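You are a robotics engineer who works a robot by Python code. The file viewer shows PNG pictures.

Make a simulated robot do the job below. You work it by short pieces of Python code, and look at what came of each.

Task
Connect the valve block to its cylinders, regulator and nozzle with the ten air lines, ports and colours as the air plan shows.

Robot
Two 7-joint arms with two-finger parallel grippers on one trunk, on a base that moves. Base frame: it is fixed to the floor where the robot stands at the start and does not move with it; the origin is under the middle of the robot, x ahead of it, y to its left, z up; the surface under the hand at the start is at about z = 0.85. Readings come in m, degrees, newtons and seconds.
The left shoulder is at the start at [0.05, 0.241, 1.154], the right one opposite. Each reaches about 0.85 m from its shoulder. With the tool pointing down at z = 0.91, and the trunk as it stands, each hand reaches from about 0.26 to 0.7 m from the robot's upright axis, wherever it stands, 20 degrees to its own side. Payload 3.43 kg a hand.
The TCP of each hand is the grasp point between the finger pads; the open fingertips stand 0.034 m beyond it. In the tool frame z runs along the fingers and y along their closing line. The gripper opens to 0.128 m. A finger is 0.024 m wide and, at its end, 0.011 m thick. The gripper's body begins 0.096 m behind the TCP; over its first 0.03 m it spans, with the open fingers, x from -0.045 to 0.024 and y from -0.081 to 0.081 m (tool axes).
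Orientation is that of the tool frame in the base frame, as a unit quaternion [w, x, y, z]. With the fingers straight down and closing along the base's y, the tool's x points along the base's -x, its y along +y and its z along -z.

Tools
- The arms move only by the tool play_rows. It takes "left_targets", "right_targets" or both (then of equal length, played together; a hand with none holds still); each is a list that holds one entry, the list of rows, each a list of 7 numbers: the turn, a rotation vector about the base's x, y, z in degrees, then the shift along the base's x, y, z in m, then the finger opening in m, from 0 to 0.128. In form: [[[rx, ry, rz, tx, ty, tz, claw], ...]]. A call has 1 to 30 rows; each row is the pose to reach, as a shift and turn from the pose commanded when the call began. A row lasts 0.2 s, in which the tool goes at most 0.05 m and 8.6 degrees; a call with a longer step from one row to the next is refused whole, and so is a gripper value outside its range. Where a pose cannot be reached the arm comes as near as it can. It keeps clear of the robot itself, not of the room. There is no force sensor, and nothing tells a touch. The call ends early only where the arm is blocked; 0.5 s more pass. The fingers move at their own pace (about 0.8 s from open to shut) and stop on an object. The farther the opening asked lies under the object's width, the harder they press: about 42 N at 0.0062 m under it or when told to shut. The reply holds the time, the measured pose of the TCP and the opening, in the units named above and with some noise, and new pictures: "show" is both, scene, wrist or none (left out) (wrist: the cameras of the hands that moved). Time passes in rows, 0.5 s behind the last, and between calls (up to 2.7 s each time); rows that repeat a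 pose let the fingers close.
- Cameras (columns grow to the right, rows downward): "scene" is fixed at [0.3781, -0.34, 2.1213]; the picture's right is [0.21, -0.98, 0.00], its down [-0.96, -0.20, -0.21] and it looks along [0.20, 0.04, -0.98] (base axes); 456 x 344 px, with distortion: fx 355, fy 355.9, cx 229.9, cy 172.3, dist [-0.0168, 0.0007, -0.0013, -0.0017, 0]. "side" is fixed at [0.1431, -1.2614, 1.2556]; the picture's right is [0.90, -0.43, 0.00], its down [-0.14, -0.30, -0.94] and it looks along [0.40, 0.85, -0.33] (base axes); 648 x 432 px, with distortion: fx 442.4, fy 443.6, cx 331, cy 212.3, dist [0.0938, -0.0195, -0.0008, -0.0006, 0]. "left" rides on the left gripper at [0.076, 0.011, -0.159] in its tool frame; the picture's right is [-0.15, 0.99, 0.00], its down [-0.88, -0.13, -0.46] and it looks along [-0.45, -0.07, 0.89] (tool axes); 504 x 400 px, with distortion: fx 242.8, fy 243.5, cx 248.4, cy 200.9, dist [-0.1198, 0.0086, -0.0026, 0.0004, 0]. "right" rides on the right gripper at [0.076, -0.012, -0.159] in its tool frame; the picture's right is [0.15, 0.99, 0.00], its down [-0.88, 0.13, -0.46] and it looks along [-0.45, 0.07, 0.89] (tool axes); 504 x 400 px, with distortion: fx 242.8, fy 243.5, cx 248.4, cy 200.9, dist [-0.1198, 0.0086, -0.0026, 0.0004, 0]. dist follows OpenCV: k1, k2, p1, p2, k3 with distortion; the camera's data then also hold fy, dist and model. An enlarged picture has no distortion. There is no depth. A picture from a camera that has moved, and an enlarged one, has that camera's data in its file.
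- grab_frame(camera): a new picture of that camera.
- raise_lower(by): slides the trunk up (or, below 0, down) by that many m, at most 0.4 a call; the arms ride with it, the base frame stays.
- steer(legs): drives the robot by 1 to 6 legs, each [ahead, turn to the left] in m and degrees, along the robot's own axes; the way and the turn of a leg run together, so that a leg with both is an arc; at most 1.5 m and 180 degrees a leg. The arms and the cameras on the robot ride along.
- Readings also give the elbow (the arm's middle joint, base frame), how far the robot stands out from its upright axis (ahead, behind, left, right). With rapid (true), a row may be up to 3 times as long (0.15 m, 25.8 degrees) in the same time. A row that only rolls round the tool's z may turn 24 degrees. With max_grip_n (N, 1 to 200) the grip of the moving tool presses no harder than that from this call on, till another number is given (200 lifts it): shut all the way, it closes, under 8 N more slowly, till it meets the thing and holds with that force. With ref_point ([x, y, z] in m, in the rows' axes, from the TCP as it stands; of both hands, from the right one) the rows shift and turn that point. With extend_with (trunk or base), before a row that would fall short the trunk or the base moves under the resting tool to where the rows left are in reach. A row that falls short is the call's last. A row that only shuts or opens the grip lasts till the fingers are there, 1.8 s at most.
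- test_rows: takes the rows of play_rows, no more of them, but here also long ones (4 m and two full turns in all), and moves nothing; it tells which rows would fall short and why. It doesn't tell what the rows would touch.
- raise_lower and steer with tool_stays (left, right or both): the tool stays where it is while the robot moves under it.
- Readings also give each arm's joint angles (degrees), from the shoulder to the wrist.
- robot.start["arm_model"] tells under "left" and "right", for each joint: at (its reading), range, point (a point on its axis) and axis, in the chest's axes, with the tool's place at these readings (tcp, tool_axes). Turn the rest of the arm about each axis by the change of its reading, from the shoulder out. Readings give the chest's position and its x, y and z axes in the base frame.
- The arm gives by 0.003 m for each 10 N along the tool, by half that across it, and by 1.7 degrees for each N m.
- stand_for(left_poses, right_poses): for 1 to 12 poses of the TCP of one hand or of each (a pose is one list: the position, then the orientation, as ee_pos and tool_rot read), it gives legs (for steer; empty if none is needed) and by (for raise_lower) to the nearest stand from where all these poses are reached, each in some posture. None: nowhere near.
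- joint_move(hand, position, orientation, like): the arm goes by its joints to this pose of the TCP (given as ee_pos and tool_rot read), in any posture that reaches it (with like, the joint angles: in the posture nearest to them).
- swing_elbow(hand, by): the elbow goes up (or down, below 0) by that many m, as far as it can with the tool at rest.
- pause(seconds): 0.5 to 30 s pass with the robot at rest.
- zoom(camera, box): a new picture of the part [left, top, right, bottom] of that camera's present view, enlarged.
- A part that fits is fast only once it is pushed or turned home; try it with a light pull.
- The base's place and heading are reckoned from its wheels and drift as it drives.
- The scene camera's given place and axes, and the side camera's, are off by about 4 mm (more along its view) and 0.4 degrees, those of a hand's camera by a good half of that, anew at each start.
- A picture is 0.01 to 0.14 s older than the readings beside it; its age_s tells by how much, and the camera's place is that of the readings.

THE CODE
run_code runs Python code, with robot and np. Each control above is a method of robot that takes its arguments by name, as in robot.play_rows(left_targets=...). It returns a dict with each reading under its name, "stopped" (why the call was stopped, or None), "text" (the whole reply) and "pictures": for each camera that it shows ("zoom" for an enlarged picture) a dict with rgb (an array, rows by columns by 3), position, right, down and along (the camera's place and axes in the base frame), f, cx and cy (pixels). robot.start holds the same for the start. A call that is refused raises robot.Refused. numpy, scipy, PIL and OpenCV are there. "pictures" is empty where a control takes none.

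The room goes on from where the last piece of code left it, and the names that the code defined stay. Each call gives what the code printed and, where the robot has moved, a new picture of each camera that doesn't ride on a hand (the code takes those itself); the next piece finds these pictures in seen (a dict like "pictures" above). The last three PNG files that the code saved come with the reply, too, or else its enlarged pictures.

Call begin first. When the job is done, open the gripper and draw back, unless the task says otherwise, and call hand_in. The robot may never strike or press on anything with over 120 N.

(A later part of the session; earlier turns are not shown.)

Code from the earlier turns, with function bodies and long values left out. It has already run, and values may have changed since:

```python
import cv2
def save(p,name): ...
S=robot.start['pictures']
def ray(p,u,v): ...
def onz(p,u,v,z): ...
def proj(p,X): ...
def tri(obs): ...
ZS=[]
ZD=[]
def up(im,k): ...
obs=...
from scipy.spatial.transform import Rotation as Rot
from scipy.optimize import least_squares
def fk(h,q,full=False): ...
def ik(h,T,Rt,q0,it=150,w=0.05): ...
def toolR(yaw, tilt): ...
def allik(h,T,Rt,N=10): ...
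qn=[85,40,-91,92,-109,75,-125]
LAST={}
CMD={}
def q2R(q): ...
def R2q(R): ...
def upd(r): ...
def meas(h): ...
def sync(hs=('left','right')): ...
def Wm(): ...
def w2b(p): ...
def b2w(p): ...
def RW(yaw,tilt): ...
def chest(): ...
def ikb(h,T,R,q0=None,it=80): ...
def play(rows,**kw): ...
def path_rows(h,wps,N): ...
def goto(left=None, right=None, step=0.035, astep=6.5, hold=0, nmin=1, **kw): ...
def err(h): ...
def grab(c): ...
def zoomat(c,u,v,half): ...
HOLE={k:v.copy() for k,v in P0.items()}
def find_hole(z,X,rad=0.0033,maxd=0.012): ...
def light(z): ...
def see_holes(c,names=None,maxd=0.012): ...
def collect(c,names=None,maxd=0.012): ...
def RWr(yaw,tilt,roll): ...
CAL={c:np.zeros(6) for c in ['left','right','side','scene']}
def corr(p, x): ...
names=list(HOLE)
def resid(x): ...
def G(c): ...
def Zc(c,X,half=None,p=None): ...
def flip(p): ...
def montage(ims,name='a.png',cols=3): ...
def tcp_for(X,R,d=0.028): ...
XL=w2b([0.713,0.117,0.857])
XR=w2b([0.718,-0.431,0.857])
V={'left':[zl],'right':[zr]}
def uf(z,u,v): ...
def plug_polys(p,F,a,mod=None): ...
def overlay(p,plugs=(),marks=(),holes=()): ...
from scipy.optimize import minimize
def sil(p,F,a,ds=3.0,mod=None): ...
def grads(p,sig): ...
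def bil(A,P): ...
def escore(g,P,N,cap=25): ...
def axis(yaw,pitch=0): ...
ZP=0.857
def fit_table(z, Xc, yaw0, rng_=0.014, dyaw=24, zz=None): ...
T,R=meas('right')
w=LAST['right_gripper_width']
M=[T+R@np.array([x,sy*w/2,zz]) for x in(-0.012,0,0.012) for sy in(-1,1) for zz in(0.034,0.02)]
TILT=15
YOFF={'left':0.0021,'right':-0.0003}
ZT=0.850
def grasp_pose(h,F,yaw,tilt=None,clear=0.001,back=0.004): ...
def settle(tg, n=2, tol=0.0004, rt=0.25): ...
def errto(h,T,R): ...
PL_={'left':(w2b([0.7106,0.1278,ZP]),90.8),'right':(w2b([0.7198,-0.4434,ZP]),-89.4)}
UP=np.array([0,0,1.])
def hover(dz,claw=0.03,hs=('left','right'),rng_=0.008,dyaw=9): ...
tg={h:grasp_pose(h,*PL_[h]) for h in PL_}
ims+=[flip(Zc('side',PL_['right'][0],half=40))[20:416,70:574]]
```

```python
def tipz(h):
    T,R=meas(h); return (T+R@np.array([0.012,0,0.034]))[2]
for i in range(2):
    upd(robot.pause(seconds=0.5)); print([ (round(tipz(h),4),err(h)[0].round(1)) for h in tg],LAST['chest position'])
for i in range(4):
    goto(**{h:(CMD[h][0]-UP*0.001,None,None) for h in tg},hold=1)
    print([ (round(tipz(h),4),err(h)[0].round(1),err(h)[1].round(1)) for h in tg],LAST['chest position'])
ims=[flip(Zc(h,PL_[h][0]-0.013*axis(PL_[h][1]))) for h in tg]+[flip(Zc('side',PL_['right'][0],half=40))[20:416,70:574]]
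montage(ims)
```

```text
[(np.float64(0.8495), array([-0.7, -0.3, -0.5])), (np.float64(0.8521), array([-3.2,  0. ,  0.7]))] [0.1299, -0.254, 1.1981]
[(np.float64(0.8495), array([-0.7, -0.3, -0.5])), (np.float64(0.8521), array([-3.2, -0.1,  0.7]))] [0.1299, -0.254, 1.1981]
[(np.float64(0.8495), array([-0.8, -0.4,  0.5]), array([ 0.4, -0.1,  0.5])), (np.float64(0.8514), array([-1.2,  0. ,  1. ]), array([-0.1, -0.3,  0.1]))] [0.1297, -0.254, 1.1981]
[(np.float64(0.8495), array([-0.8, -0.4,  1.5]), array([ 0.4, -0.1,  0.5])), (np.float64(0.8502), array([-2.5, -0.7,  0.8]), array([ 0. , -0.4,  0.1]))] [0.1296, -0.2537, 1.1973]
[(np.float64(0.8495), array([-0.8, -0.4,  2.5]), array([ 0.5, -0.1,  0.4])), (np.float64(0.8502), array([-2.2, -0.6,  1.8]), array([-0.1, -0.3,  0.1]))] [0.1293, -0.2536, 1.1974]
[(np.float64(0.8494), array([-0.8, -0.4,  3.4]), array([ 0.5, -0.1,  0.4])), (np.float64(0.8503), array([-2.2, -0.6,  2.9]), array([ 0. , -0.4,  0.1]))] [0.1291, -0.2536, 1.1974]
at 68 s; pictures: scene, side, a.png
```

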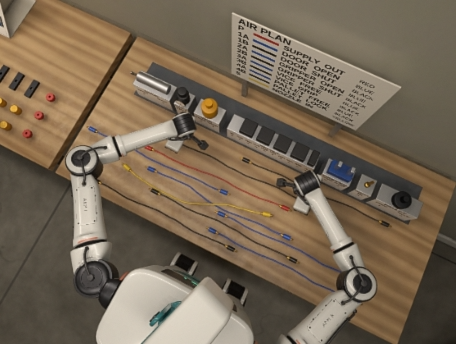

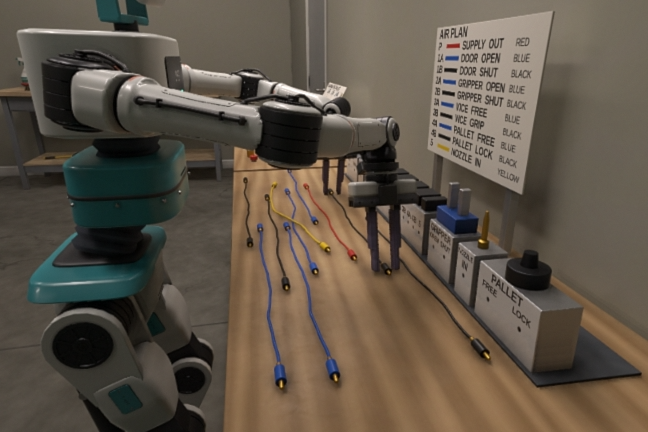

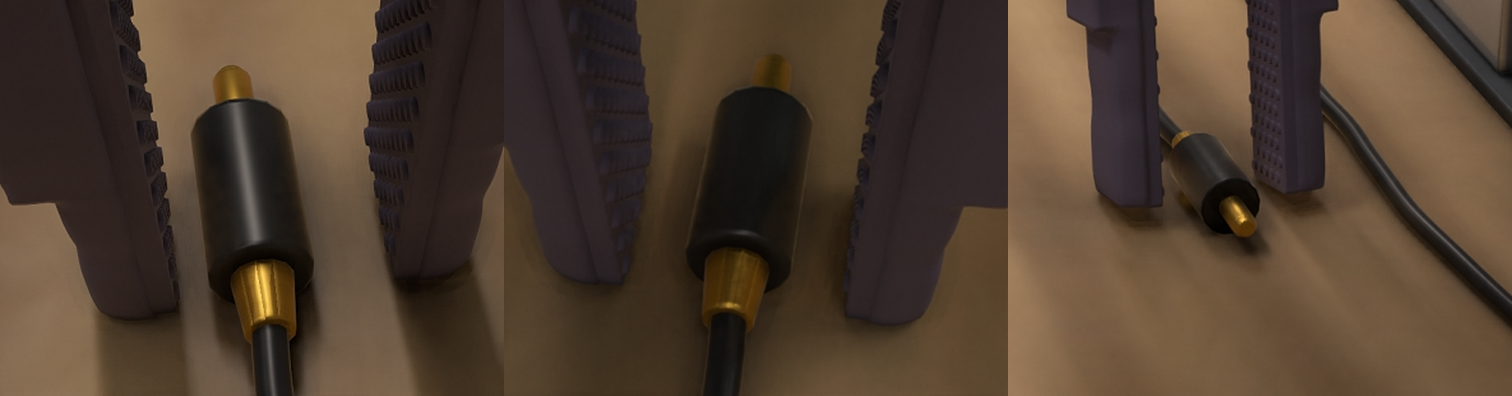

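```python
goto(left=(CMD['left'][0]+UP*0.0045,None,None),right=(CMD['right'][0]+UP*0.0027,None,None),hold=1)
print([(round(tipz(h),4),err(h)[0].round(1)) for h in tg])
goto(left=(None,None,0.018),right=(None,None,0.018),hold=1)
goto(left=(None,None,0.005),right=(None,None,0.005),hold=3)
print([(round(tipz(h),4),err(h)[0].round(1),LAST[h+'_gripper_width']) for h in tg])
def camframe(p): return np.array(p['position']),np.array([p['right'],p['down'],p['along']]).T
def to_cam(p,F,a):
    o,M=camframe(p); return M.T@(F-o),M.T@a
def from_cam(p,Fc,ac):
    o,M=camframe(p); return o+M@Fc,M@ac
INH={}
ims=[]
for h in tg:
    F,yw=PL_[h]; C=F-0.013*axis(yw); z=Zc(h,C); F2,y2,sc=fit_table(z,C,yw,0.003,3)
    T,R=meas(h); print(h,b2w(F2),y2,sc,'in tool',R.T@(F2-T),R.T@axis(y2))
    INH[h]=to_cam(z,F2,axis(y2)); ims.append(overlay(z,[(F2,axis(y2))]))
ims+=[flip(Zc('side',PL_['right'][0],half=40))[20:416,70:574]]
goto(**{h:(CMD[h][0]+UP*0.04,None,None) for h in tg},hold=1)
def inhand(h,p=None):
    p=p or G(h); return from_cam(p,*INH[h])
for h in tg:
    p=G(h);F,a=inhand(h,p); z=Zc(h,F-0.013*a,p=p); ims.append(overlay(z,[(F,a)]))
ims+=[flip(Zc('side',F,half=40))[20:416,70:574]]
montage(ims)
```

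```text
[(np.float64(0.8495), array([-0.8, -0.4, -1. ])), (np.float64(0.8499), array([-0.8,  0.1, -0.2]))]
[(np.float64(0.8501), array([-1.9,  0.5, -0.5]), 0.0137), (np.float64(0.8502), array([-1.1, -0.2,  0.1]), 0.0136)]
left [0.7145 0.1297 0.857 ] 90.8286142794644 0.3030391335487366 in tool [-0.0152 -0.0007  0.0339] [-0.9678  0.003   0.2516]
right [ 0.7217 -0.4403  0.857 ] -87.44545969838491 0.20534995198249817 in tool [-0.0157  0.0012  0.0342] [-0.9664  0.0297  0.2552]
at 72 s; pictures: scene, side, a.png
```

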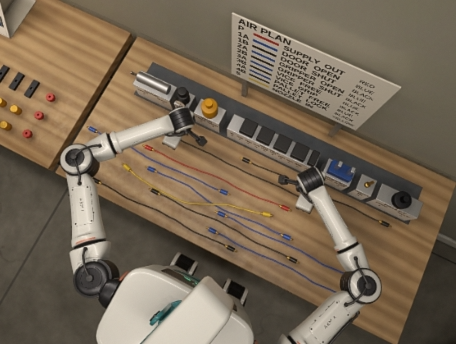

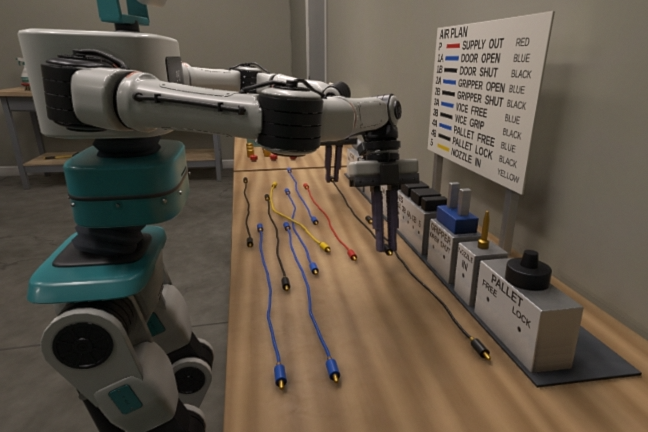

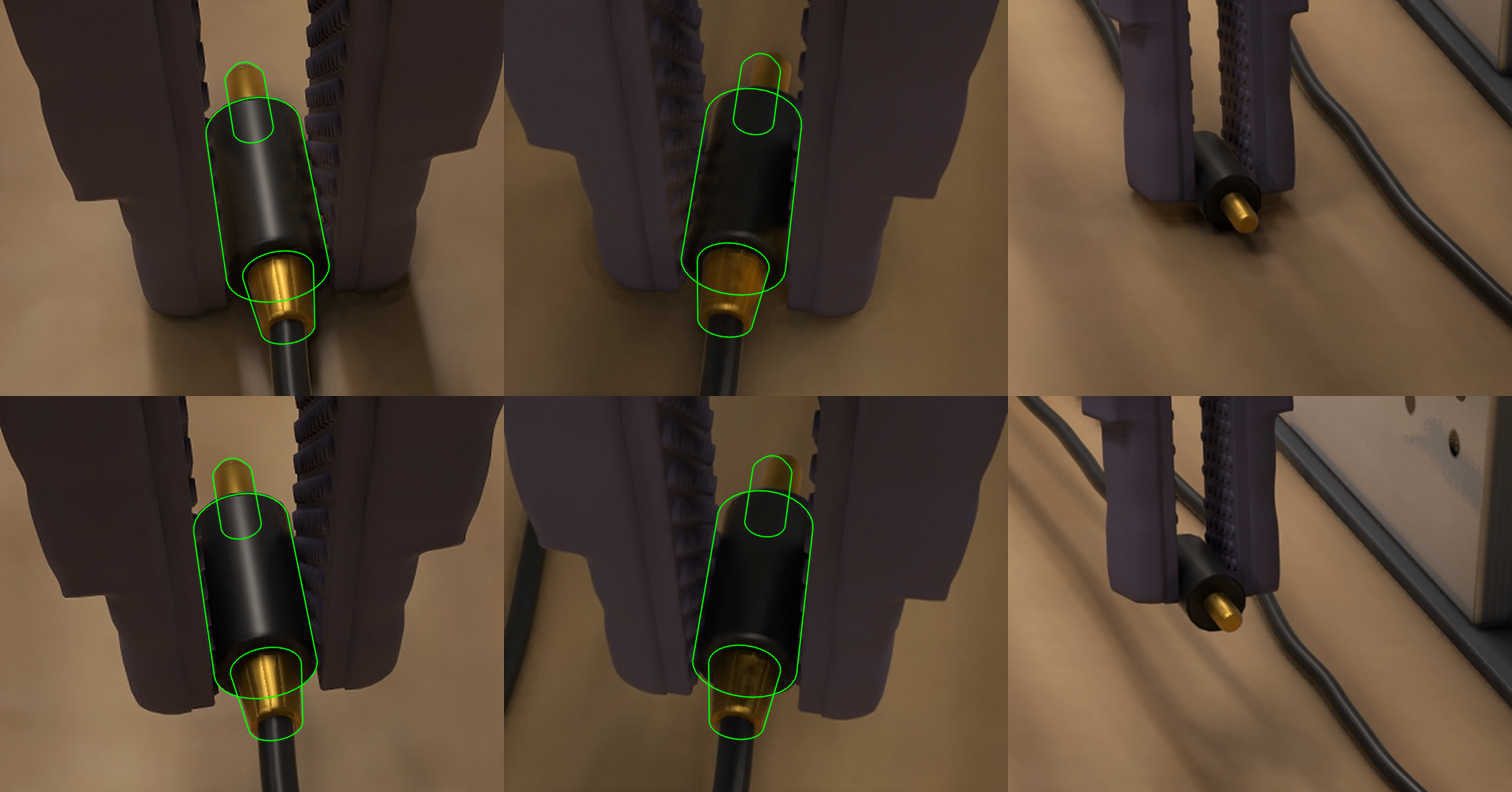

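```python
def chroma(p):
    im=cv2.GaussianBlur(p['rgb'].astype(np.float32),(0,0),0.8)
    return np.clip((im[...,0]-im[...,2])/(im.sum(2)+25),0.25,0.46)
def cgrads(p,sig):
    c=cv2.GaussianBlur(chroma(p),(0,0),sig)
    return cv2.Sobel(c,cv2.CV_32F,1,0)/8*sig*2.5,cv2.Sobel(c,cv2.CV_32F,0,1)/8*sig*2.5
def bscore(g,z,F,a,parts=(0,2)):
    P,N,I=sil(z,F,a,ds=2); d=-(bil(g[0],P)*N[:,0]+bil(g[1],P)*N[:,1]); d=d/(np.abs(d)+0.08)
    return np.mean([d[I==i].mean() if (I==i).any() else 0 for i in parts])
def fit_brass(z,F,a,rng_=2.0):
    # shifts in the plane of the axis and the level cross direction, and yaw
    e=np.cross(UP,a); e/=np.linalg.norm(e); nrm=np.cross(a,e)
    def pose(x):
        a2=Rot.from_rotvec(nrm*x[2]*2,degrees=True).apply(a); return F-0.013*a+(x[0]*a+x[1]*e)/1000+0.013*a2,a2
    g=cgrads(z,3.0)
    c=[np.array([i,j,k]) for i in np.arange(-rng_,rng_+.1,1) for j in np.arange(-rng_,rng_+.1,1) for k in (-1,0,1)]
    x=max(c,key=lambda x:bscore(g,z,*pose(x)))
    for sig in (2.5,1.2):
        g=cgrads(z,sig)
        o=minimize(lambda x:-bscore(g,z,*pose(x)),x,method='Nelder-Mead',options=dict(initial_simplex=np.vstack([x,x+np.eye(3)*0.4]),xatol=0.02,fatol=1e-4)); x=o.x
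    return (*pose(x),-o.fun,x*[1,1,2])
def refit(h,rng_=2.0):
    p=G(h);F,a=inhand(h,p); z=Zc(h,F-0.013*a,p=p); F,a,sc,x=fit_brass(z,F,a,rng_); INH[h]=to_cam(z,F,a)
    T,R=meas(h); print(h,'refit',x.round(2),'score',round(sc,2),'in tool',R.T@(F-T),R.T@a)
    return overlay(z,[(F,a)])
ims=[refit('left'),refit('right')]
montage(ims)
def plug_goal(h,F,a=None):
    # tool pose that puts the held plug's front face at F, along a, with the closing line level
    a=axis(0) if a is None else a
    T,R=meas(h); Fp,ap=inhand(h); ft=R.T@(Fp-T); at=R.T@ap
    yt=np.array([0,1.,0]); yt-=at*(yt@at); yt/=np.linalg.norm(yt)
    yw=np.cross(UP,a); yw/=np.linalg.norm(yw)
    Rg=np.array([a,yw,np.cross(a,yw)]).T@np.array([at,yt,np.cross(at,yt)])
    return np.array(F)-Rg@ft,Rg
N_=axis(0)
for h,k in (('left','DS'),('right','1B')):
    T,R=plug_goal(h,HOLE[k]+0.004*N_); q,e,m=ikb(h,T,R,qn); print(h,k,q.round(),e,m)
```

```text
left refit [-0.61  0.42 -0.35] score 0.2 in tool [-0.0145 -0.0004  0.032 ] [-0.9675 -0.0018  0.2528]
right refit [ 0.48 -0.5  -2.1 ] score 0.22 in tool [-0.017   0.0022  0.034 ] [-0.9669 -0.0066  0.255 ]
left DS [  85.   55.  -90.   68.  -95.   71. -165.] 4.206642129711378e-16 7.190029523405286
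right 1B [  87.  -16.  -96.   36.  -99.   76. -127.] 3.4829183124895264e-16 7.29018796506619
at 72 s; pictures: a.png
```

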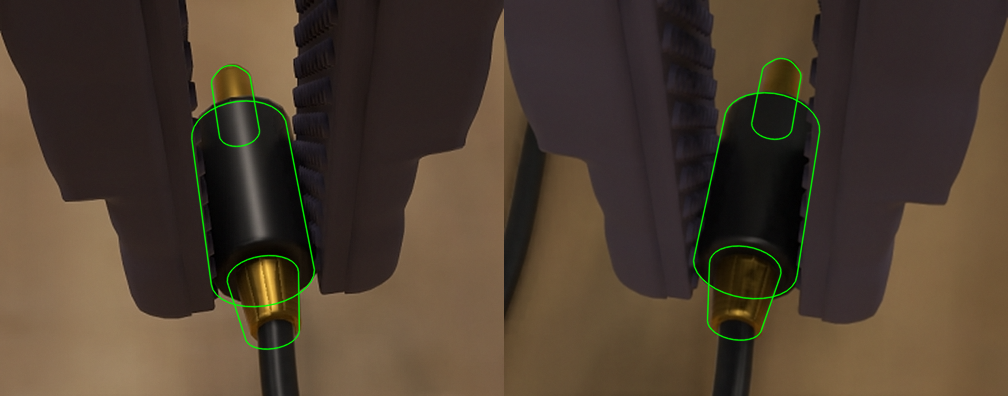

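```python
def rest(s=0.5): return upd(robot.pause(seconds=s))
rest()
for h in ('left','right'):
    T,R=meas(h);F,a=inhand(h);print(h,R.T@(F-T),R.T@a)
for uv in [(188,182),(168,240),(186,80)]:
    o,d=ray(S['side'],*uv); o=b2w(o);d=b2w(d)
    print(uv,[ (o+d*(tt-o[1])/d[1]).round(3) for tt in(-0.33,-0.21,-0.1)])
def Fw(n_,t_,z_): return w2b([n_,t_,z_])
gl=plug_goal('left',Fw(0.735,0.17,0.92),axis(45));gr=plug_goal('right',Fw(0.735,-0.32,0.92),axis(-45))
goto(left=(*gl,None),right=(*gr,None),step=0.02,astep=5)
gl=plug_goal('left',Fw(0.765,0.19,0.92));gr=plug_goal('right',Fw(0.765,-0.20,0.92))
goto(left=(*gl,None),right=(*gr,None),step=0.02,astep=5,hold=2)
print(LAST['left_joint angles'],LAST['right_joint angles'],err('left'),err('right'))
montage([flip(G('left')),flip(G('right'))])
```

```text
left [-0.0145 -0.0003  0.032 ] [-0.9676 -0.0022  0.2524]
right [-0.0172  0.0022  0.034 ] [-0.967  -0.0064  0.2546]
(188, 182) [array([ 0.341, -0.33 ,  1.026]), array([ 0.325, -0.21 ,  0.994]), array([ 0.311, -0.1  ,  0.964])]
(168, 240) [array([ 0.292, -0.33 ,  0.911]), array([ 0.269, -0.21 ,  0.863]), array([ 0.249, -0.1  ,  0.818])]
(186, 80) [array([ 0.358, -0.33 ,  1.21 ]), array([ 0.345, -0.21 ,  1.203]), array([ 0.333, -0.1  ,  1.198])]
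[87.8, 64.1, -91.3, 87.8, -97.4, 73.2, -154.1] [88.2, 5.6, -91.6, 73.4, -104.9, 81.9, -111.9] (array([-1.9205, -0.0269, -1.5829]), array([ 0.0981, -0.1902,  0.1712])) (array([-1.1402,  0.8406,  0.1462]), array([ 0.1129, -0.1141, -0.3885]))
at 78 s; pictures: scene, side, a.png
```

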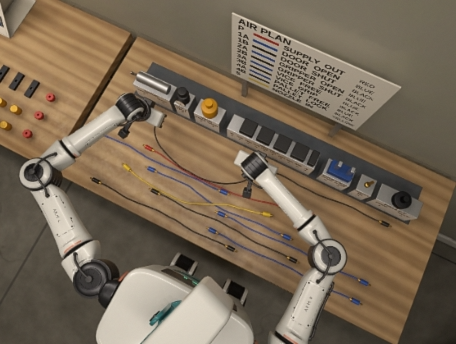

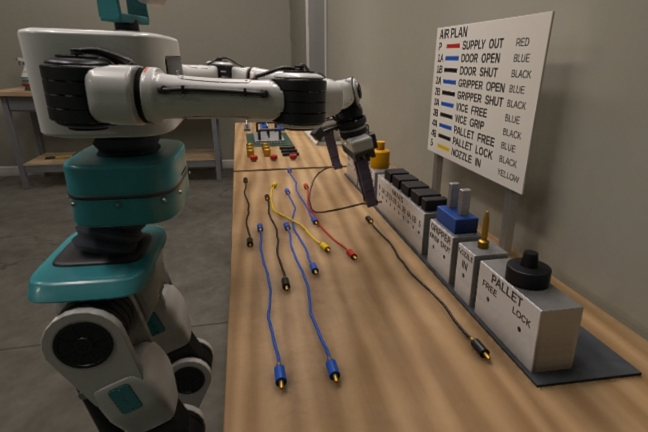

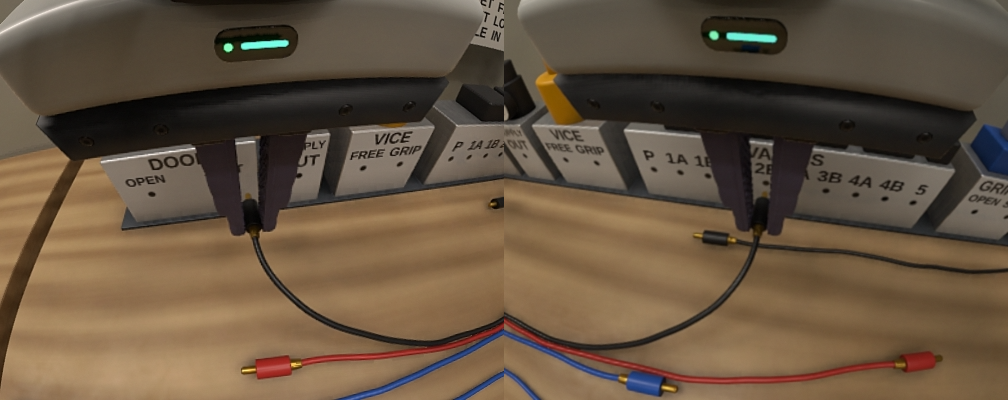

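```python
def mount(h):
    T,R=meas(h);p=grab(h);return R.T@(p['position']-T)
print(mount('left'),mount('right'))
r=upd(robot.steer(legs=[[0.06,0]],tool_stays='both')); rest(1.0); print(r['text']); sync()
print(mount('left'),mount('right'))
def holes_seen(c,names_=None,maxd=0.008):
    p=G(c); out=[]; H,W=p['rgb'].shape[:2]
    for k in (names_ or HOLE):
        X=HOLE[k]; d=X-p['position']
        if d@p['along']<0.6*np.linalg.norm(d): continue
        u,v=proj(p,X)[0]
        if not(15<u<W-15 and 15<v<H-15): continue
        if c in('left','right') and v>262: continue
        z=Zc(c,X,p=p); b=find_hole(z,X,maxd=maxd)
        if b is not None: out.append((k,z,b[0]))
    return out
def fit_offset(obs,prior=0.003,rot=False):
    # shift (table axes) of the hole row that explains the observations
    c0=np.mean([HOLE[k] for k,_,_ in obs],0)
    def f(x):
        r=[]
        for k,q,uv in obs:
            X=c0+Rot.from_rotvec([0,0,x[3]/300]).apply(HOLE[k]-c0)+w2b(x[:3])/1000; d=X-q['position']; dep=d@q['along']
            r+=[(d@q['right']-(uv[0]-q['cx'])/q['f']*dep)*1000,(d@q['down']-(uv[1]-q['cy'])/q['f']*dep)*1000]
        return np.r_[r,x[:3]*0.2/(prior*1000),x[3]*(0.02 if rot else 10)]
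    o=least_squares(f,np.zeros(4),loss='soft_l1',f_scale=0.4)
    return o.x,np.abs(o.fun[:-4]).max(),c0
oL=holes_seen('left');oR=holes_seen('right')
print([o[0] for o in oL],fit_offset(oL)[:2],fit_offset(oL,rot=True)[:2]);print([o[0] for o in oR],fit_offset(oR)[:2],fit_offset(oR,rot=True)[:2]);print(fit_offset(oL+oR,rot=True)[:2])
montage([flip(G('left')),flip(G('right'))])
```

```text
[ 0.0759  0.0114 -0.1579] [ 0.0771 -0.0123 -0.1588]
time: 80.2
left_ee_pos: [0.7639, 0.0016, 0.9472]
left_tool_rot: [0.129, 0.121, 0.984, -0.016]
left_gripper_width: 0.0137
left_joint angles: [87.0, 74.4, -90.9, 102.8, -99.3, 73.7, -149.0]
left_elbow: [0.4771, 0.2067, 1.1935]
right_ee_pos: [0.6692, -0.3769, 0.9496]
right_tool_rot: [0.129, 0.122, 0.984, -0.015]
right_gripper_width: 0.0136
right_joint angles: [88.6, 9.5, -92.3, 89.3, -106.0, 84.6, -100.1]
right_elbow: [0.4635, -0.6259, 1.1869]
trunk travel left (down, up): [-0.371, 0.03]
robot x, y, heading: [0.1897, -0.2706, -14.8]
stands out: [0.513, 0.28, 0.594, 0.326]
chest position: [0.1893, -0.2701, 1.1983]
chest axes: [[0.9659, -0.2588, -0.0002], [0.2588, 0.9659, 0.0], [0.0002, 0.0, 1.0]]
[ 0.0754  0.0091 -0.158 ] [ 0.0765 -0.0132 -0.1591]
['DO', 'SUP', 'VF', 'VG', 'P', '1A', '1B'] (array([ 0.729 , -1.8086,  0.4445, -0.0015]), np.float64(0.21784422362386424)) (array([ 0.7478, -1.7974,  0.4257, -0.1777]), np.float64(0.19690871467570314))
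['SUP', 'VF', 'VG', 'P', '1A', '1B', '2B', '3B', '4A', '4B', '5', 'GO'] (array([-0.0921,  0.0475,  0.7004,  0.0081]), np.float64(1.1412267764395745)) (array([-0.0855, -0.0493,  0.6564,  0.6141]), np.float64(1.5457966868561712))
(array([-0.3086, -0.2994,  1.0993,  0.3344]), np.float64(2.1621372222399433))
at 81 s; pictures: scene, side, a.png
```

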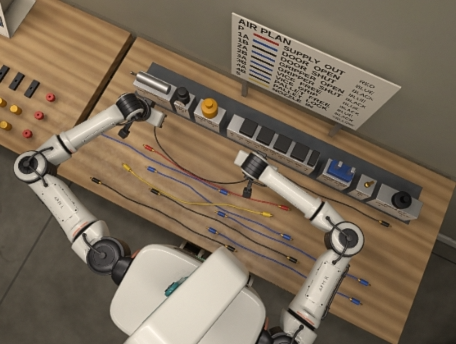

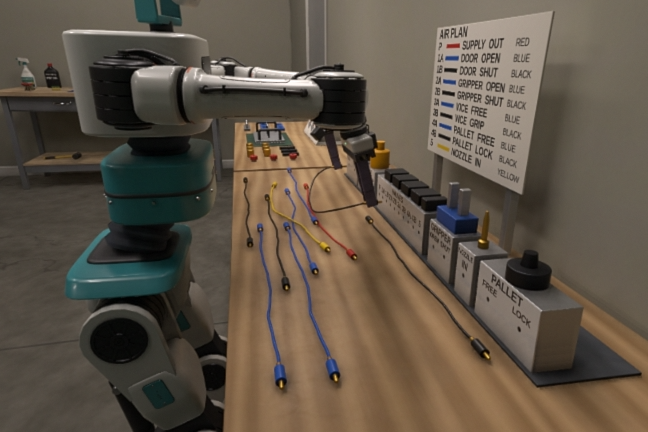

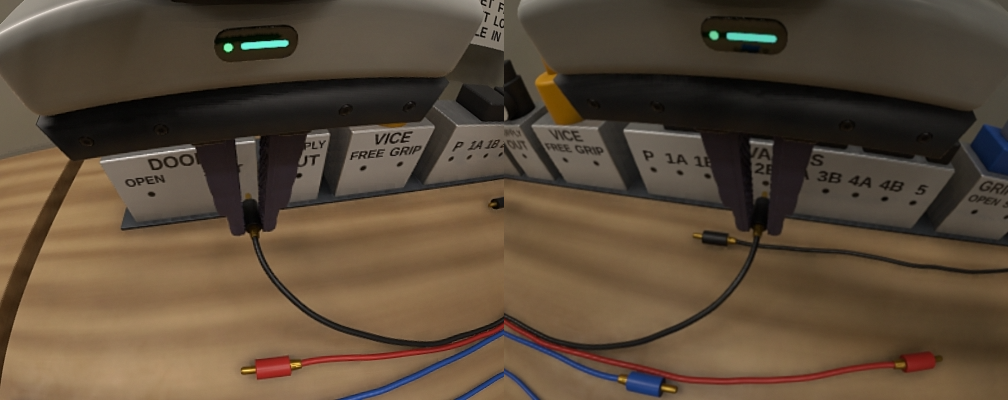

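```python
MNT={}
for h in ('left','right'):
    p=robot.start['pictures'][h]
    # nominal camera axes in the tool frame, from the data sheet
    sg=1 if h=='left' else -1
    al=np.array([-0.4505,-0.0671*sg,0.8903]);al/=np.linalg.norm(al); ri=np.array([-0.1474*sg,0.9891,0]);ri-=al*(ri@al);ri/=np.linalg.norm(ri)
    Mn=np.array([ri,np.cross(al,ri),al]).T
    o=np.array([0.076,0.0114*sg,-0.1587])
    MNT[h]=(o+Mn@CAL[h][:3],Mn@Rot.from_rotvec(CAL[h][3:]).as_matrix())
    T,R=meas(h);p=G(h);oo,M=camframe(p);print(R.T@(oo-T)-MNT[h][0],Rot.from_matrix(R.T@M@MNT[h][1].T).as_rotvec(degrees=True))
def plug_tool(h):
    o,M=MNT[h]; return o+M@INH[h][0],M@INH[h][1]
for h in MNT: print(plug_tool(h))
def plug_goal(h,F,a=None):
    a=axis(0) if a is None else a
    ft,at=plug_tool(h)
    yt=np.array([0,1.,0]); yt-=at*(yt@at); yt/=np.linalg.norm(yt)
    yw=np.cross(UP,a); yw/=np.linalg.norm(yw)
    Rg=np.array([a,yw,np.cross(a,yw)]).T@np.array([at,yt,np.cross(at,yt)])
    return np.array(F)-Rg@ft,Rg
goto(right=(*plug_goal('right',HOLE['1B']-0.035*N_+0.015*UP),None),left=(*plug_goal('left',HOLE['DS']-0.035*N_+0.01*UP),None),step=0.02)
goto(right=(*plug_goal('right',HOLE['1B']-0.019*N_),None),step=0.01,hold=2); rest()
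print(err('right'))
p=G('right');F,a=inhand('right',p)
z=Zc('right',F+0.005*a,p=p); zs=Zc('side',HOLE['1B']-0.008*N_)
montage([overlay(z,[(F,a)],holes=[HOLE['1B']]),overlay(zs,[(F,a)],holes=[HOLE[k] for k in('1B','2A','2B','3A','1A')])])
```

```text
[-0.0006 -0.0023  0.0007] [ 0.      0.0124 -0.137 ]
[ 0.0005 -0.0018 -0.0004] [-0.0202  0.0352 -0.0815]
(array([-0.0155,  0.0004,  0.0324]), array([-0.9673, -0.0016,  0.2537]))
(array([-0.017 ,  0.0016,  0.0346]), array([-0.9667, -0.0063,  0.2558]))
(array([ 1.1079, -0.3603, -1.7191]), array([ 0.1126, -0.1019, -0.1444]))
at 85 s; pictures: scene, side, a.png
```

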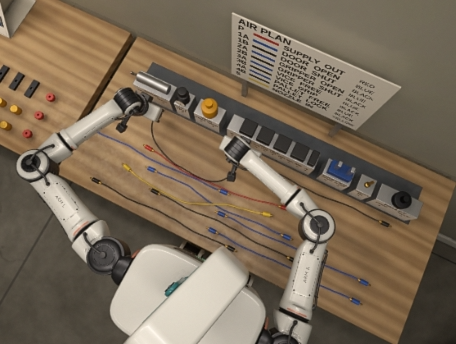

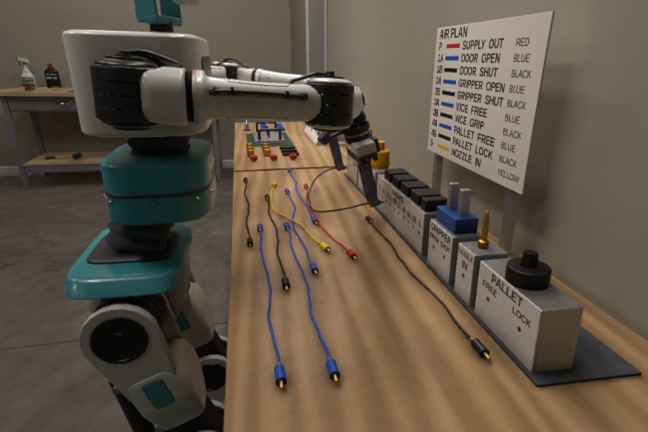

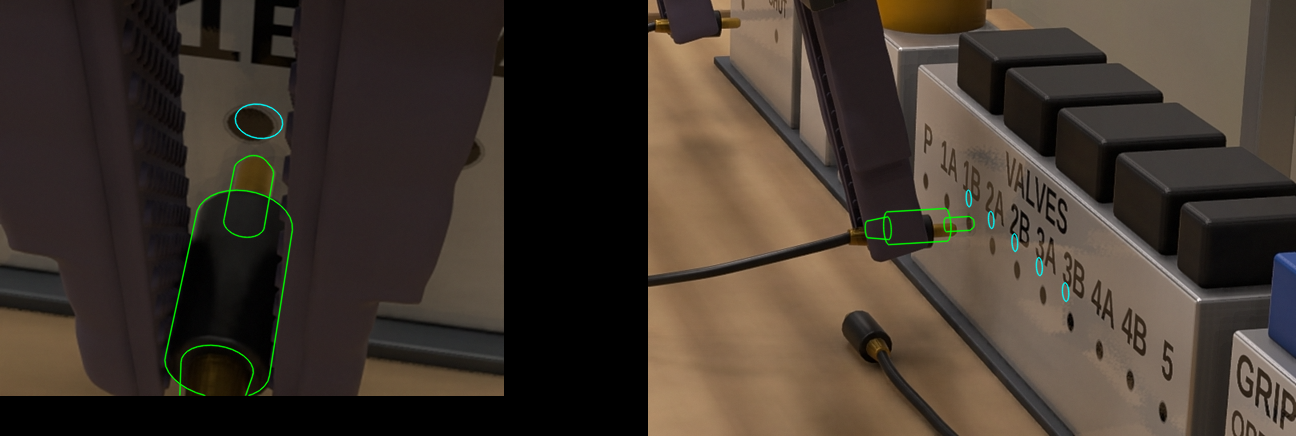

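```python
def fside(x,cam,data):
    r=[]
    for z,uv,X in data:
        q=corr(z,x); d=X-q['position']; dep=d@q['along']
        r+=[(d@q['right']-(uv[0]-q['cx'])/q['f']*dep)*1000,(d@q['down']-(uv[1]-q['cy'])/q['f']*dep)*1000]
    return np.r_[r,x[:3]/0.008*0.4,x[3:]/0.007*0.4]
dS=[(ZD[b[0]],b[1:],HOLE[k]) for k,(a,b) in obs.items()]
o=least_squares(fside,np.zeros(6),args=('side',dS),x_scale=1e-3,loss='soft_l1',f_scale=0.5); CAL['side']=o.x; print(o.x[:3]*1000,np.degrees(o.x[3:]),o.fun[:-6].round(1))
dC=[(ZS[a[0]],a[1:],HOLE[k]) for k,(a,b) in obs.items()]
o=least_squares(fside,np.zeros(6),args=('scene',dC),x_scale=1e-3,loss='soft_l1',f_scale=0.5); CAL['scene']=o.x; print(o.x[:3]*1000,np.degrees(o.x[3:]),o.fun[:-6].round(1))
zs=Zc('side',HOLE['1B']-0.008*N_)
def crop(im,p,X,w=84,h=66,k=3):
    u,v=proj(p,X)[0]
    if p.get('cam') in('left','right'): u=im.shape[1]-1-u;v=im.shape[0]-1-v
    M=np.array([[k,0,k*(w-u)],[0,k,k*(h-v)]],float)
    return cv2.warpAffine(im,M,(2*w*k,2*h*k),flags=cv2.INTER_CUBIC)
X=HOLE['1B']-0.012*N_
oR=holes_seen('right'); print([o[0] for o in oR],fit_offset(oR)[:2])
montage([crop(zs['rgb'],zs,X),crop(overlay(zs,[(F,a)],holes=[HOLE[k] for k in('1B','2A','2B','3A','1A')]),zs,X)])
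```

```text
[9.0453 3.4561 3.0608] [ 0.2512  0.0329 -0.005 ] [ 0.1  0.4 -0.7 -0.4 -0.3  0.4  0.6 -0.6  0.3  0.1  0.1 -1.1  0.2 -0.2  0.  -0.1 -0.1  0.   0.1  0.2  0.   0.2 -0.4  0.6 -0.3 -0.  -0.3 -0.  -0.1 -0.2  0.7
  0.   0.2  0.6 -0.7 -0.3  0.8  0.8 -0.2 -0.7]
[ 6.0465 -1.1163  8.1548] [ 0.2301 -0.1045 -0.1166] [-0.4 -0.7 -0.1  0.3  0.4 -0.   0.6  0.4  0.5 -0.1 -0.3 -0.4 -0.  -0.2 -0.3  0.1  0.3 -0.4  0.2  0.2 -0.6  0.5 -0.3  0.3  0.   0.2 -0.9 -0.1 -1.  -0.2  2.8
  0.4  4.3  1.7 -1.9 -0.6  2.8 -0.8 -0.2 -0. ]
['SUP', 'VF', 'VG', 'P', '1B', '2B', '3A', '3B', '4A', '4B', '5'] (array([-0.5023,  1.0331, -0.2964, -0.0053]), np.float64(1.6118988606836915))
at 85 s; pictures: a.png
```

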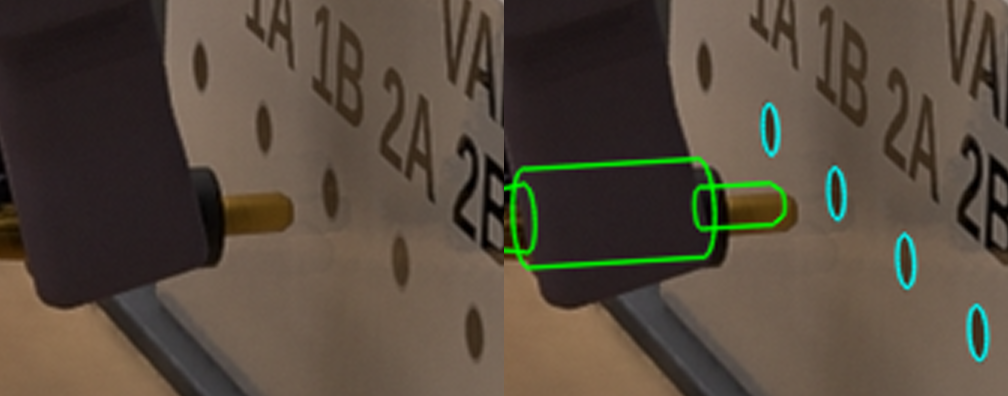

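```python
def ringpts(X,r,n_=32):
    an=np.linspace(0,2*np.pi,n_,endpoint=False); return X+r*(np.outer(np.cos(an),w2b([0,1,0]))+np.outer(np.sin(an),UP))
def lgrads(p,sig):
    c=cv2.GaussianBlur(np.log(p['rgb'].astype(np.float32).mean(2)+12),(0,0),sig)
    return cv2.Sobel(c,cv2.CV_32F,1,0)/8*sig*2.5,cv2.Sobel(c,cv2.CV_32F,0,1)/8*sig*2.5
def best_shift(f,R_,st):
    c=[np.array([i,j]) for i in np.arange(-R_,R_+.01,st) for j in np.arange(-R_,R_+.01,st)]
    x=max(c,key=f); o=minimize(lambda x:-f(x),x,method='Nelder-Mead',options=dict(initial_simplex=np.vstack([x,x+np.eye(2)*st/2]),xatol=0.05,fatol=1e-5))
    return o.x,-o.fun
def hole_shift(z,ks,Rmm=3.5,r=0.0035):
    sc=z['f']/((HOLE[ks[0]]-z['position'])@z['along'])/1000
    g=lgrads(z,max(1.0,0.3*sc)); P=[];N=[];H,W=z['rgb'].shape[:2]
    for k in ks:
        q=proj(z,ringpts(HOLE[k],r))
        if q.min()<5 or q[:,0].max()>W-5 or q[:,1].max()>H-5: continue
        e=np.roll(q,-1,0)-np.roll(q,1,0); nn=np.c_[e[:,1],-e[:,0]]; nn/=np.linalg.norm(nn,axis=1)[:,None]
        if ((q-q.mean(0))*nn).sum()<0: nn=-nn
        P.append(q);N.append(nn)
    P=np.vstack(P);N=np.vstack(N)
    def f(x):
        d=bil(g[0],P+x)*N[:,0]+bil(g[1],P+x)*N[:,1]; return (d/(np.abs(d)+0.25)).mean()
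    return best_shift(f,Rmm*sc,max(1,0.35*sc))
def chroma2(p):
    im=p['rgb'].astype(np.float32); return np.clip((im[...,0]-im[...,2])/(im.sum(2)+25),0.1,0.42)
def nip_shift(z,F,a,Rmm=3.0,smin=0.003):
    sc=z['f']/((F-z['position'])@z['along'])/1000; sig=max(1.0,0.25*sc)
    c=cv2.GaussianBlur(chroma2(z),(0,0),sig); g=(cv2.Sobel(c,cv2.CV_32F,1,0)/8*sig*2.5,cv2.Sobel(c,cv2.CV_32F,0,1)/8*sig*2.5)
    P,N,I=sil(z,F,a,ds=1.0); P=P[I==0];N=N[I==0]
    def f(x):
        d=-(bil(g[0],P+x)*N[:,0]+bil(g[1],P+x)*N[:,1]); return (d/(np.abs(d)+0.15)).mean()
    return best_shift(f,Rmm*sc,max(1,0.35*sc))
def jac(z,X):
    u=proj(z,X)[0]; return np.array([proj(z,X+w2b(e)*0.001)[0]-u for e in np.eye(3)]).T
def shifted(z,d):
    q=dict(z); q['cx']=z['cx']+d[0]; q['cy']=z['cy']+d[1]; return q
def draw2(z,F,a,ds,ks,dh):
    q=shifted(z,ds); im=z['rgb'].copy()
    for poly in plug_polys(q,F,a): cv2.polylines(im,[np.round(poly*16).astype(np.int32)],True,(0,255,0),1,cv2.LINE_AA,4)
    for k in ks: cv2.polylines(im,[np.round((proj(z,ringpts(HOLE[k],0.0035))+dh)*16).astype(np.int32)],True,(0,255,255),1,cv2.LINE_AA,4)
    return np.ascontiguousarray(im[::-1,::-1]) if z.get('cam') in('left','right') else im
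FILLED=set()
def measure(h,k,side=True,show=True):
    p=G(h);F,a=inhand(h,p); tip=F+0.012*a; X=HOLE[k]
    z=Zc(h,F+0.002*a,p=p)
    dh,s1=hole_shift(z,[k]); dp,s2=nip_shift(z,F,a,1.2)
    A=[];b=[];J=jac(z,X);w=1/np.linalg.norm(J[:,1]); A.append(J*w/0.15);b.append((dp-dh)*w/0.15)
    ims=[draw2(z,F,a,dp,[k],dh)]; msg=f'wrist hole {(dh*w).round(1)} {s1:.2f} nip {(dp*w).round(1)} {s2:.2f}'
    if side:
        zs=Zc('side',X-0.008*N_); i=names.index(k)
        ks=[k]+[q for q in names[max(0,i-2):i+4] if q!=k and q not in FILLED and np.linalg.norm(HOLE[q]-X)<0.1]
        dh2,s3=hole_shift(zs,ks); dp2,s4=nip_shift(zs,F,a,3.5); J=jac(zs,X); w=1/np.linalg.norm(J[:,2])
        A.append(J*w/0.3);b.append((dp2-dh2)*w/0.3); msg+=f' | side hole {(dh2*w).round(1)} {s3:.2f} nip {(dp2*w).round(1)} {s4:.2f}'
        ims+=[crop(draw2(zs,F,a,dp2,ks,dh2),zs,X-0.012*N_),crop(zs['rgb'],zs,X-0.012*N_)]
    A.append(np.eye(3)/2.0);b.append(np.zeros(3))
    A=np.vstack(A);b=np.concatenate(b);d=np.linalg.lstsq(A,b,rcond=None)[0]
    D=b2w(tip-X)*1000+d
    print(f'{h} {k}: tip-hole (n,t,z) mm {D.round(2)} corr {d.round(1)} res {np.abs((A@d-b)[:-3]).max():.1f} | {msg} | axis {b2w(a).round(3)}')
    return D,ims
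def nudge(h,d,hold=2,**kw):
    return goto(**{h:(CMD[h][0]+w2b(d)/1000,None,None)},hold=hold,**kw)
D,ims=measure('right','1B')
nudge('right',[0,-D[1],-D[2]]); rest()
D,i2=measure('right','1B'); print(err('right'))
montage(ims+i2)
```

```text
right 1B: tip-hole (n,t,z) mm [-6.98 -1.96 -1.59] corr [ 1.5 -1.4 -0.8] res 0.2 | wrist hole [ 1.4 -0.4] 0.73 nip [-0.2 -0.1] 0.41 | side hole [-0.1  0. ] 0.63 nip [1.8 1.2] 0.51 | axis [ 1.    -0.004 -0.001]
right 1B: tip-hole (n,t,z) mm [-7.26 -0.1   0.08] corr [-0.1 -1.5 -0.3] res 0.2 | wrist hole [1.2 0.3] 0.70 nip [-0.2 -0.1] 0.41 | side hole [-0.2  0.1] 0.64 nip [0.1 0.9] 0.50 | axis [ 1.    -0.001 -0.   ]
(array([ 0.4997, -1.9646, -0.6122]), array([ 0.1126, -0.1019, -0.1444]))
at 86 s; pictures: scene, side, a.png
```

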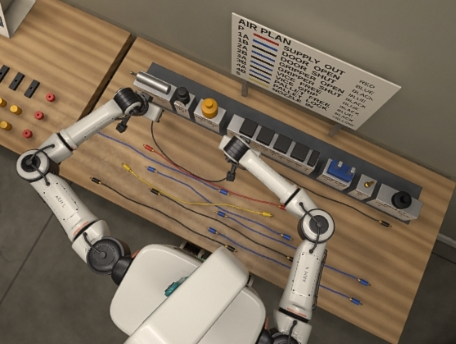

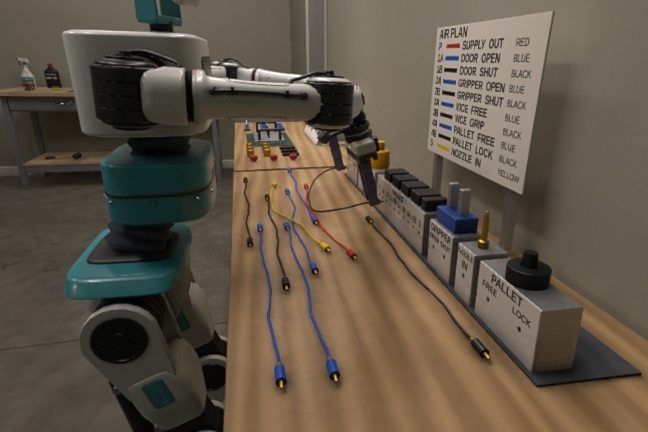

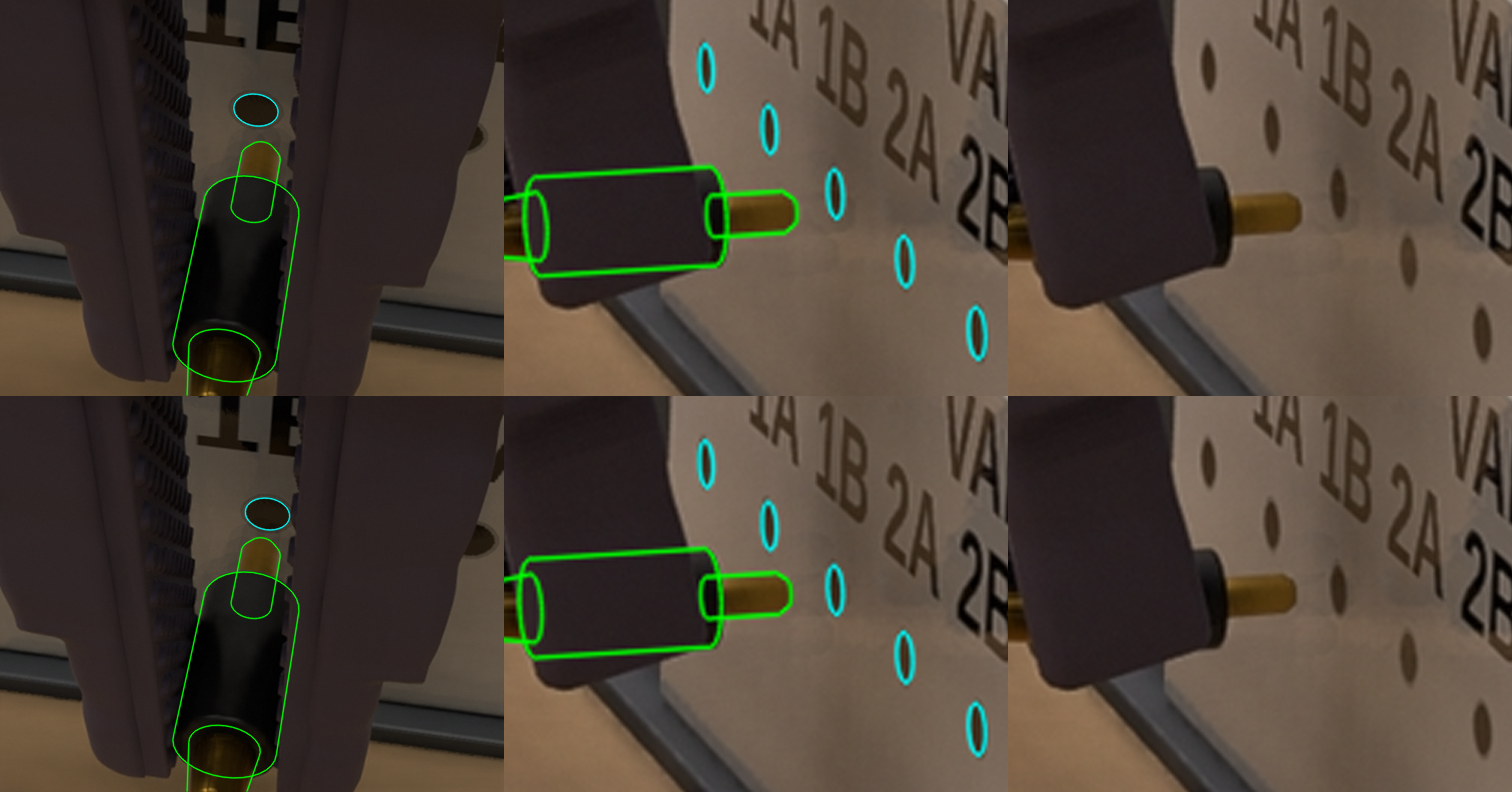

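```python
def look(h,k):
    p=G(h);F,a=inhand(h,p); z=Zc(h,F-0.005*a,p=p); zs=Zc('side',HOLE[k]-0.008*N_)
    return [overlay(z,[(F,a)]),crop(zs['rgb'],zs,HOLE[k]-0.012*N_)]
I1=[];I2=[]
for d in (11.3,5,4):
    nudge('right',[d,0,0],step=0.002); a,b=look('right','1B'); I1.append(a);I2.append(b); print(err('right'))
montage(I1+I2)
```

```text
(array([-0.4582,  0.7817, -1.1122]), array([ 0.0835,  0.1235, -0.148 ]))
(array([-3.0253, -0.6608, -1.5122]), array([ 0.0525,  0.3634, -0.1377]))
(array([-4.7948, -0.5036, -0.0122]), array([ 0.009 ,  0.7016, -0.1431]))
at 90 s; pictures: scene, side, a.png
```

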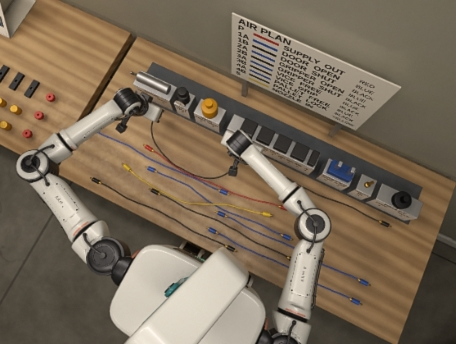

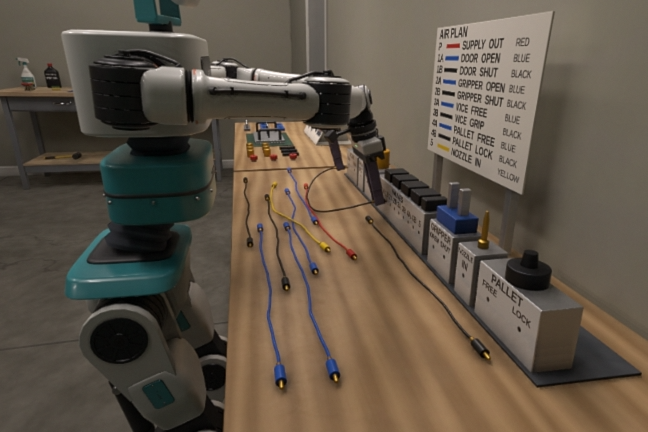

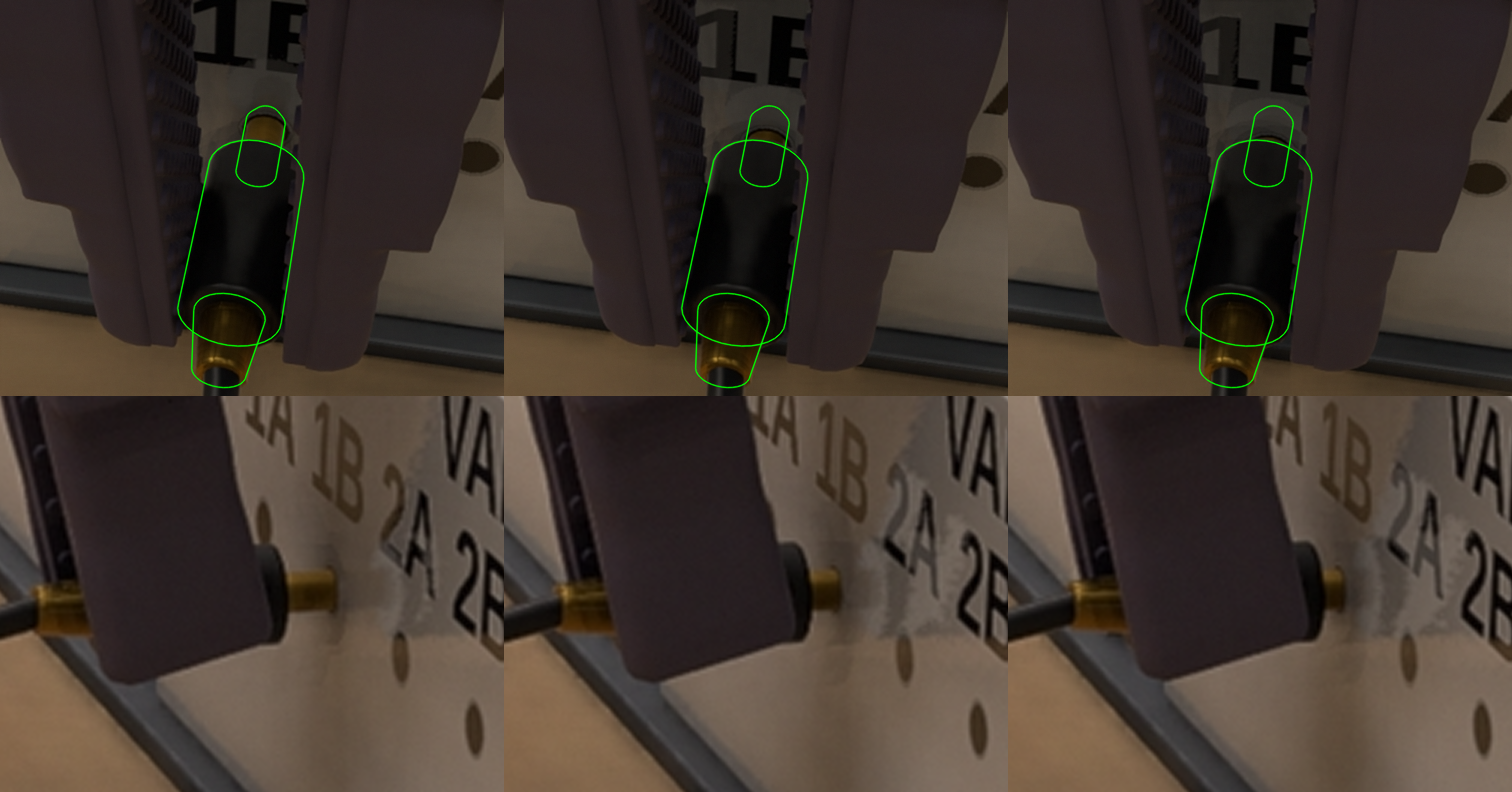

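```python
I1=[];I2=[]
for d in (2.5,2.5,2.5):
    nudge('right',[d,0,0],step=0.002); a,b=look('right','1B'); I1.append(a);I2.append(b); print(err('right'),LAST['right_gripper_width'])
montage(I1+I2)
```

```text
(array([-2.4623, -1.6425, -0.7122]), array([-0.0057,  0.6998, -0.0304])) 0.0136
(array([-5.5501, -0.5542, -1.5122]), array([-0.0202,  0.8126, -0.0322])) 0.0136
(array([-7.9532, -0.5294, -1.4122]), array([-0.0803,  1.1629,  0.089 ])) 0.0136
at 93 s; pictures: scene, side, a.png
```

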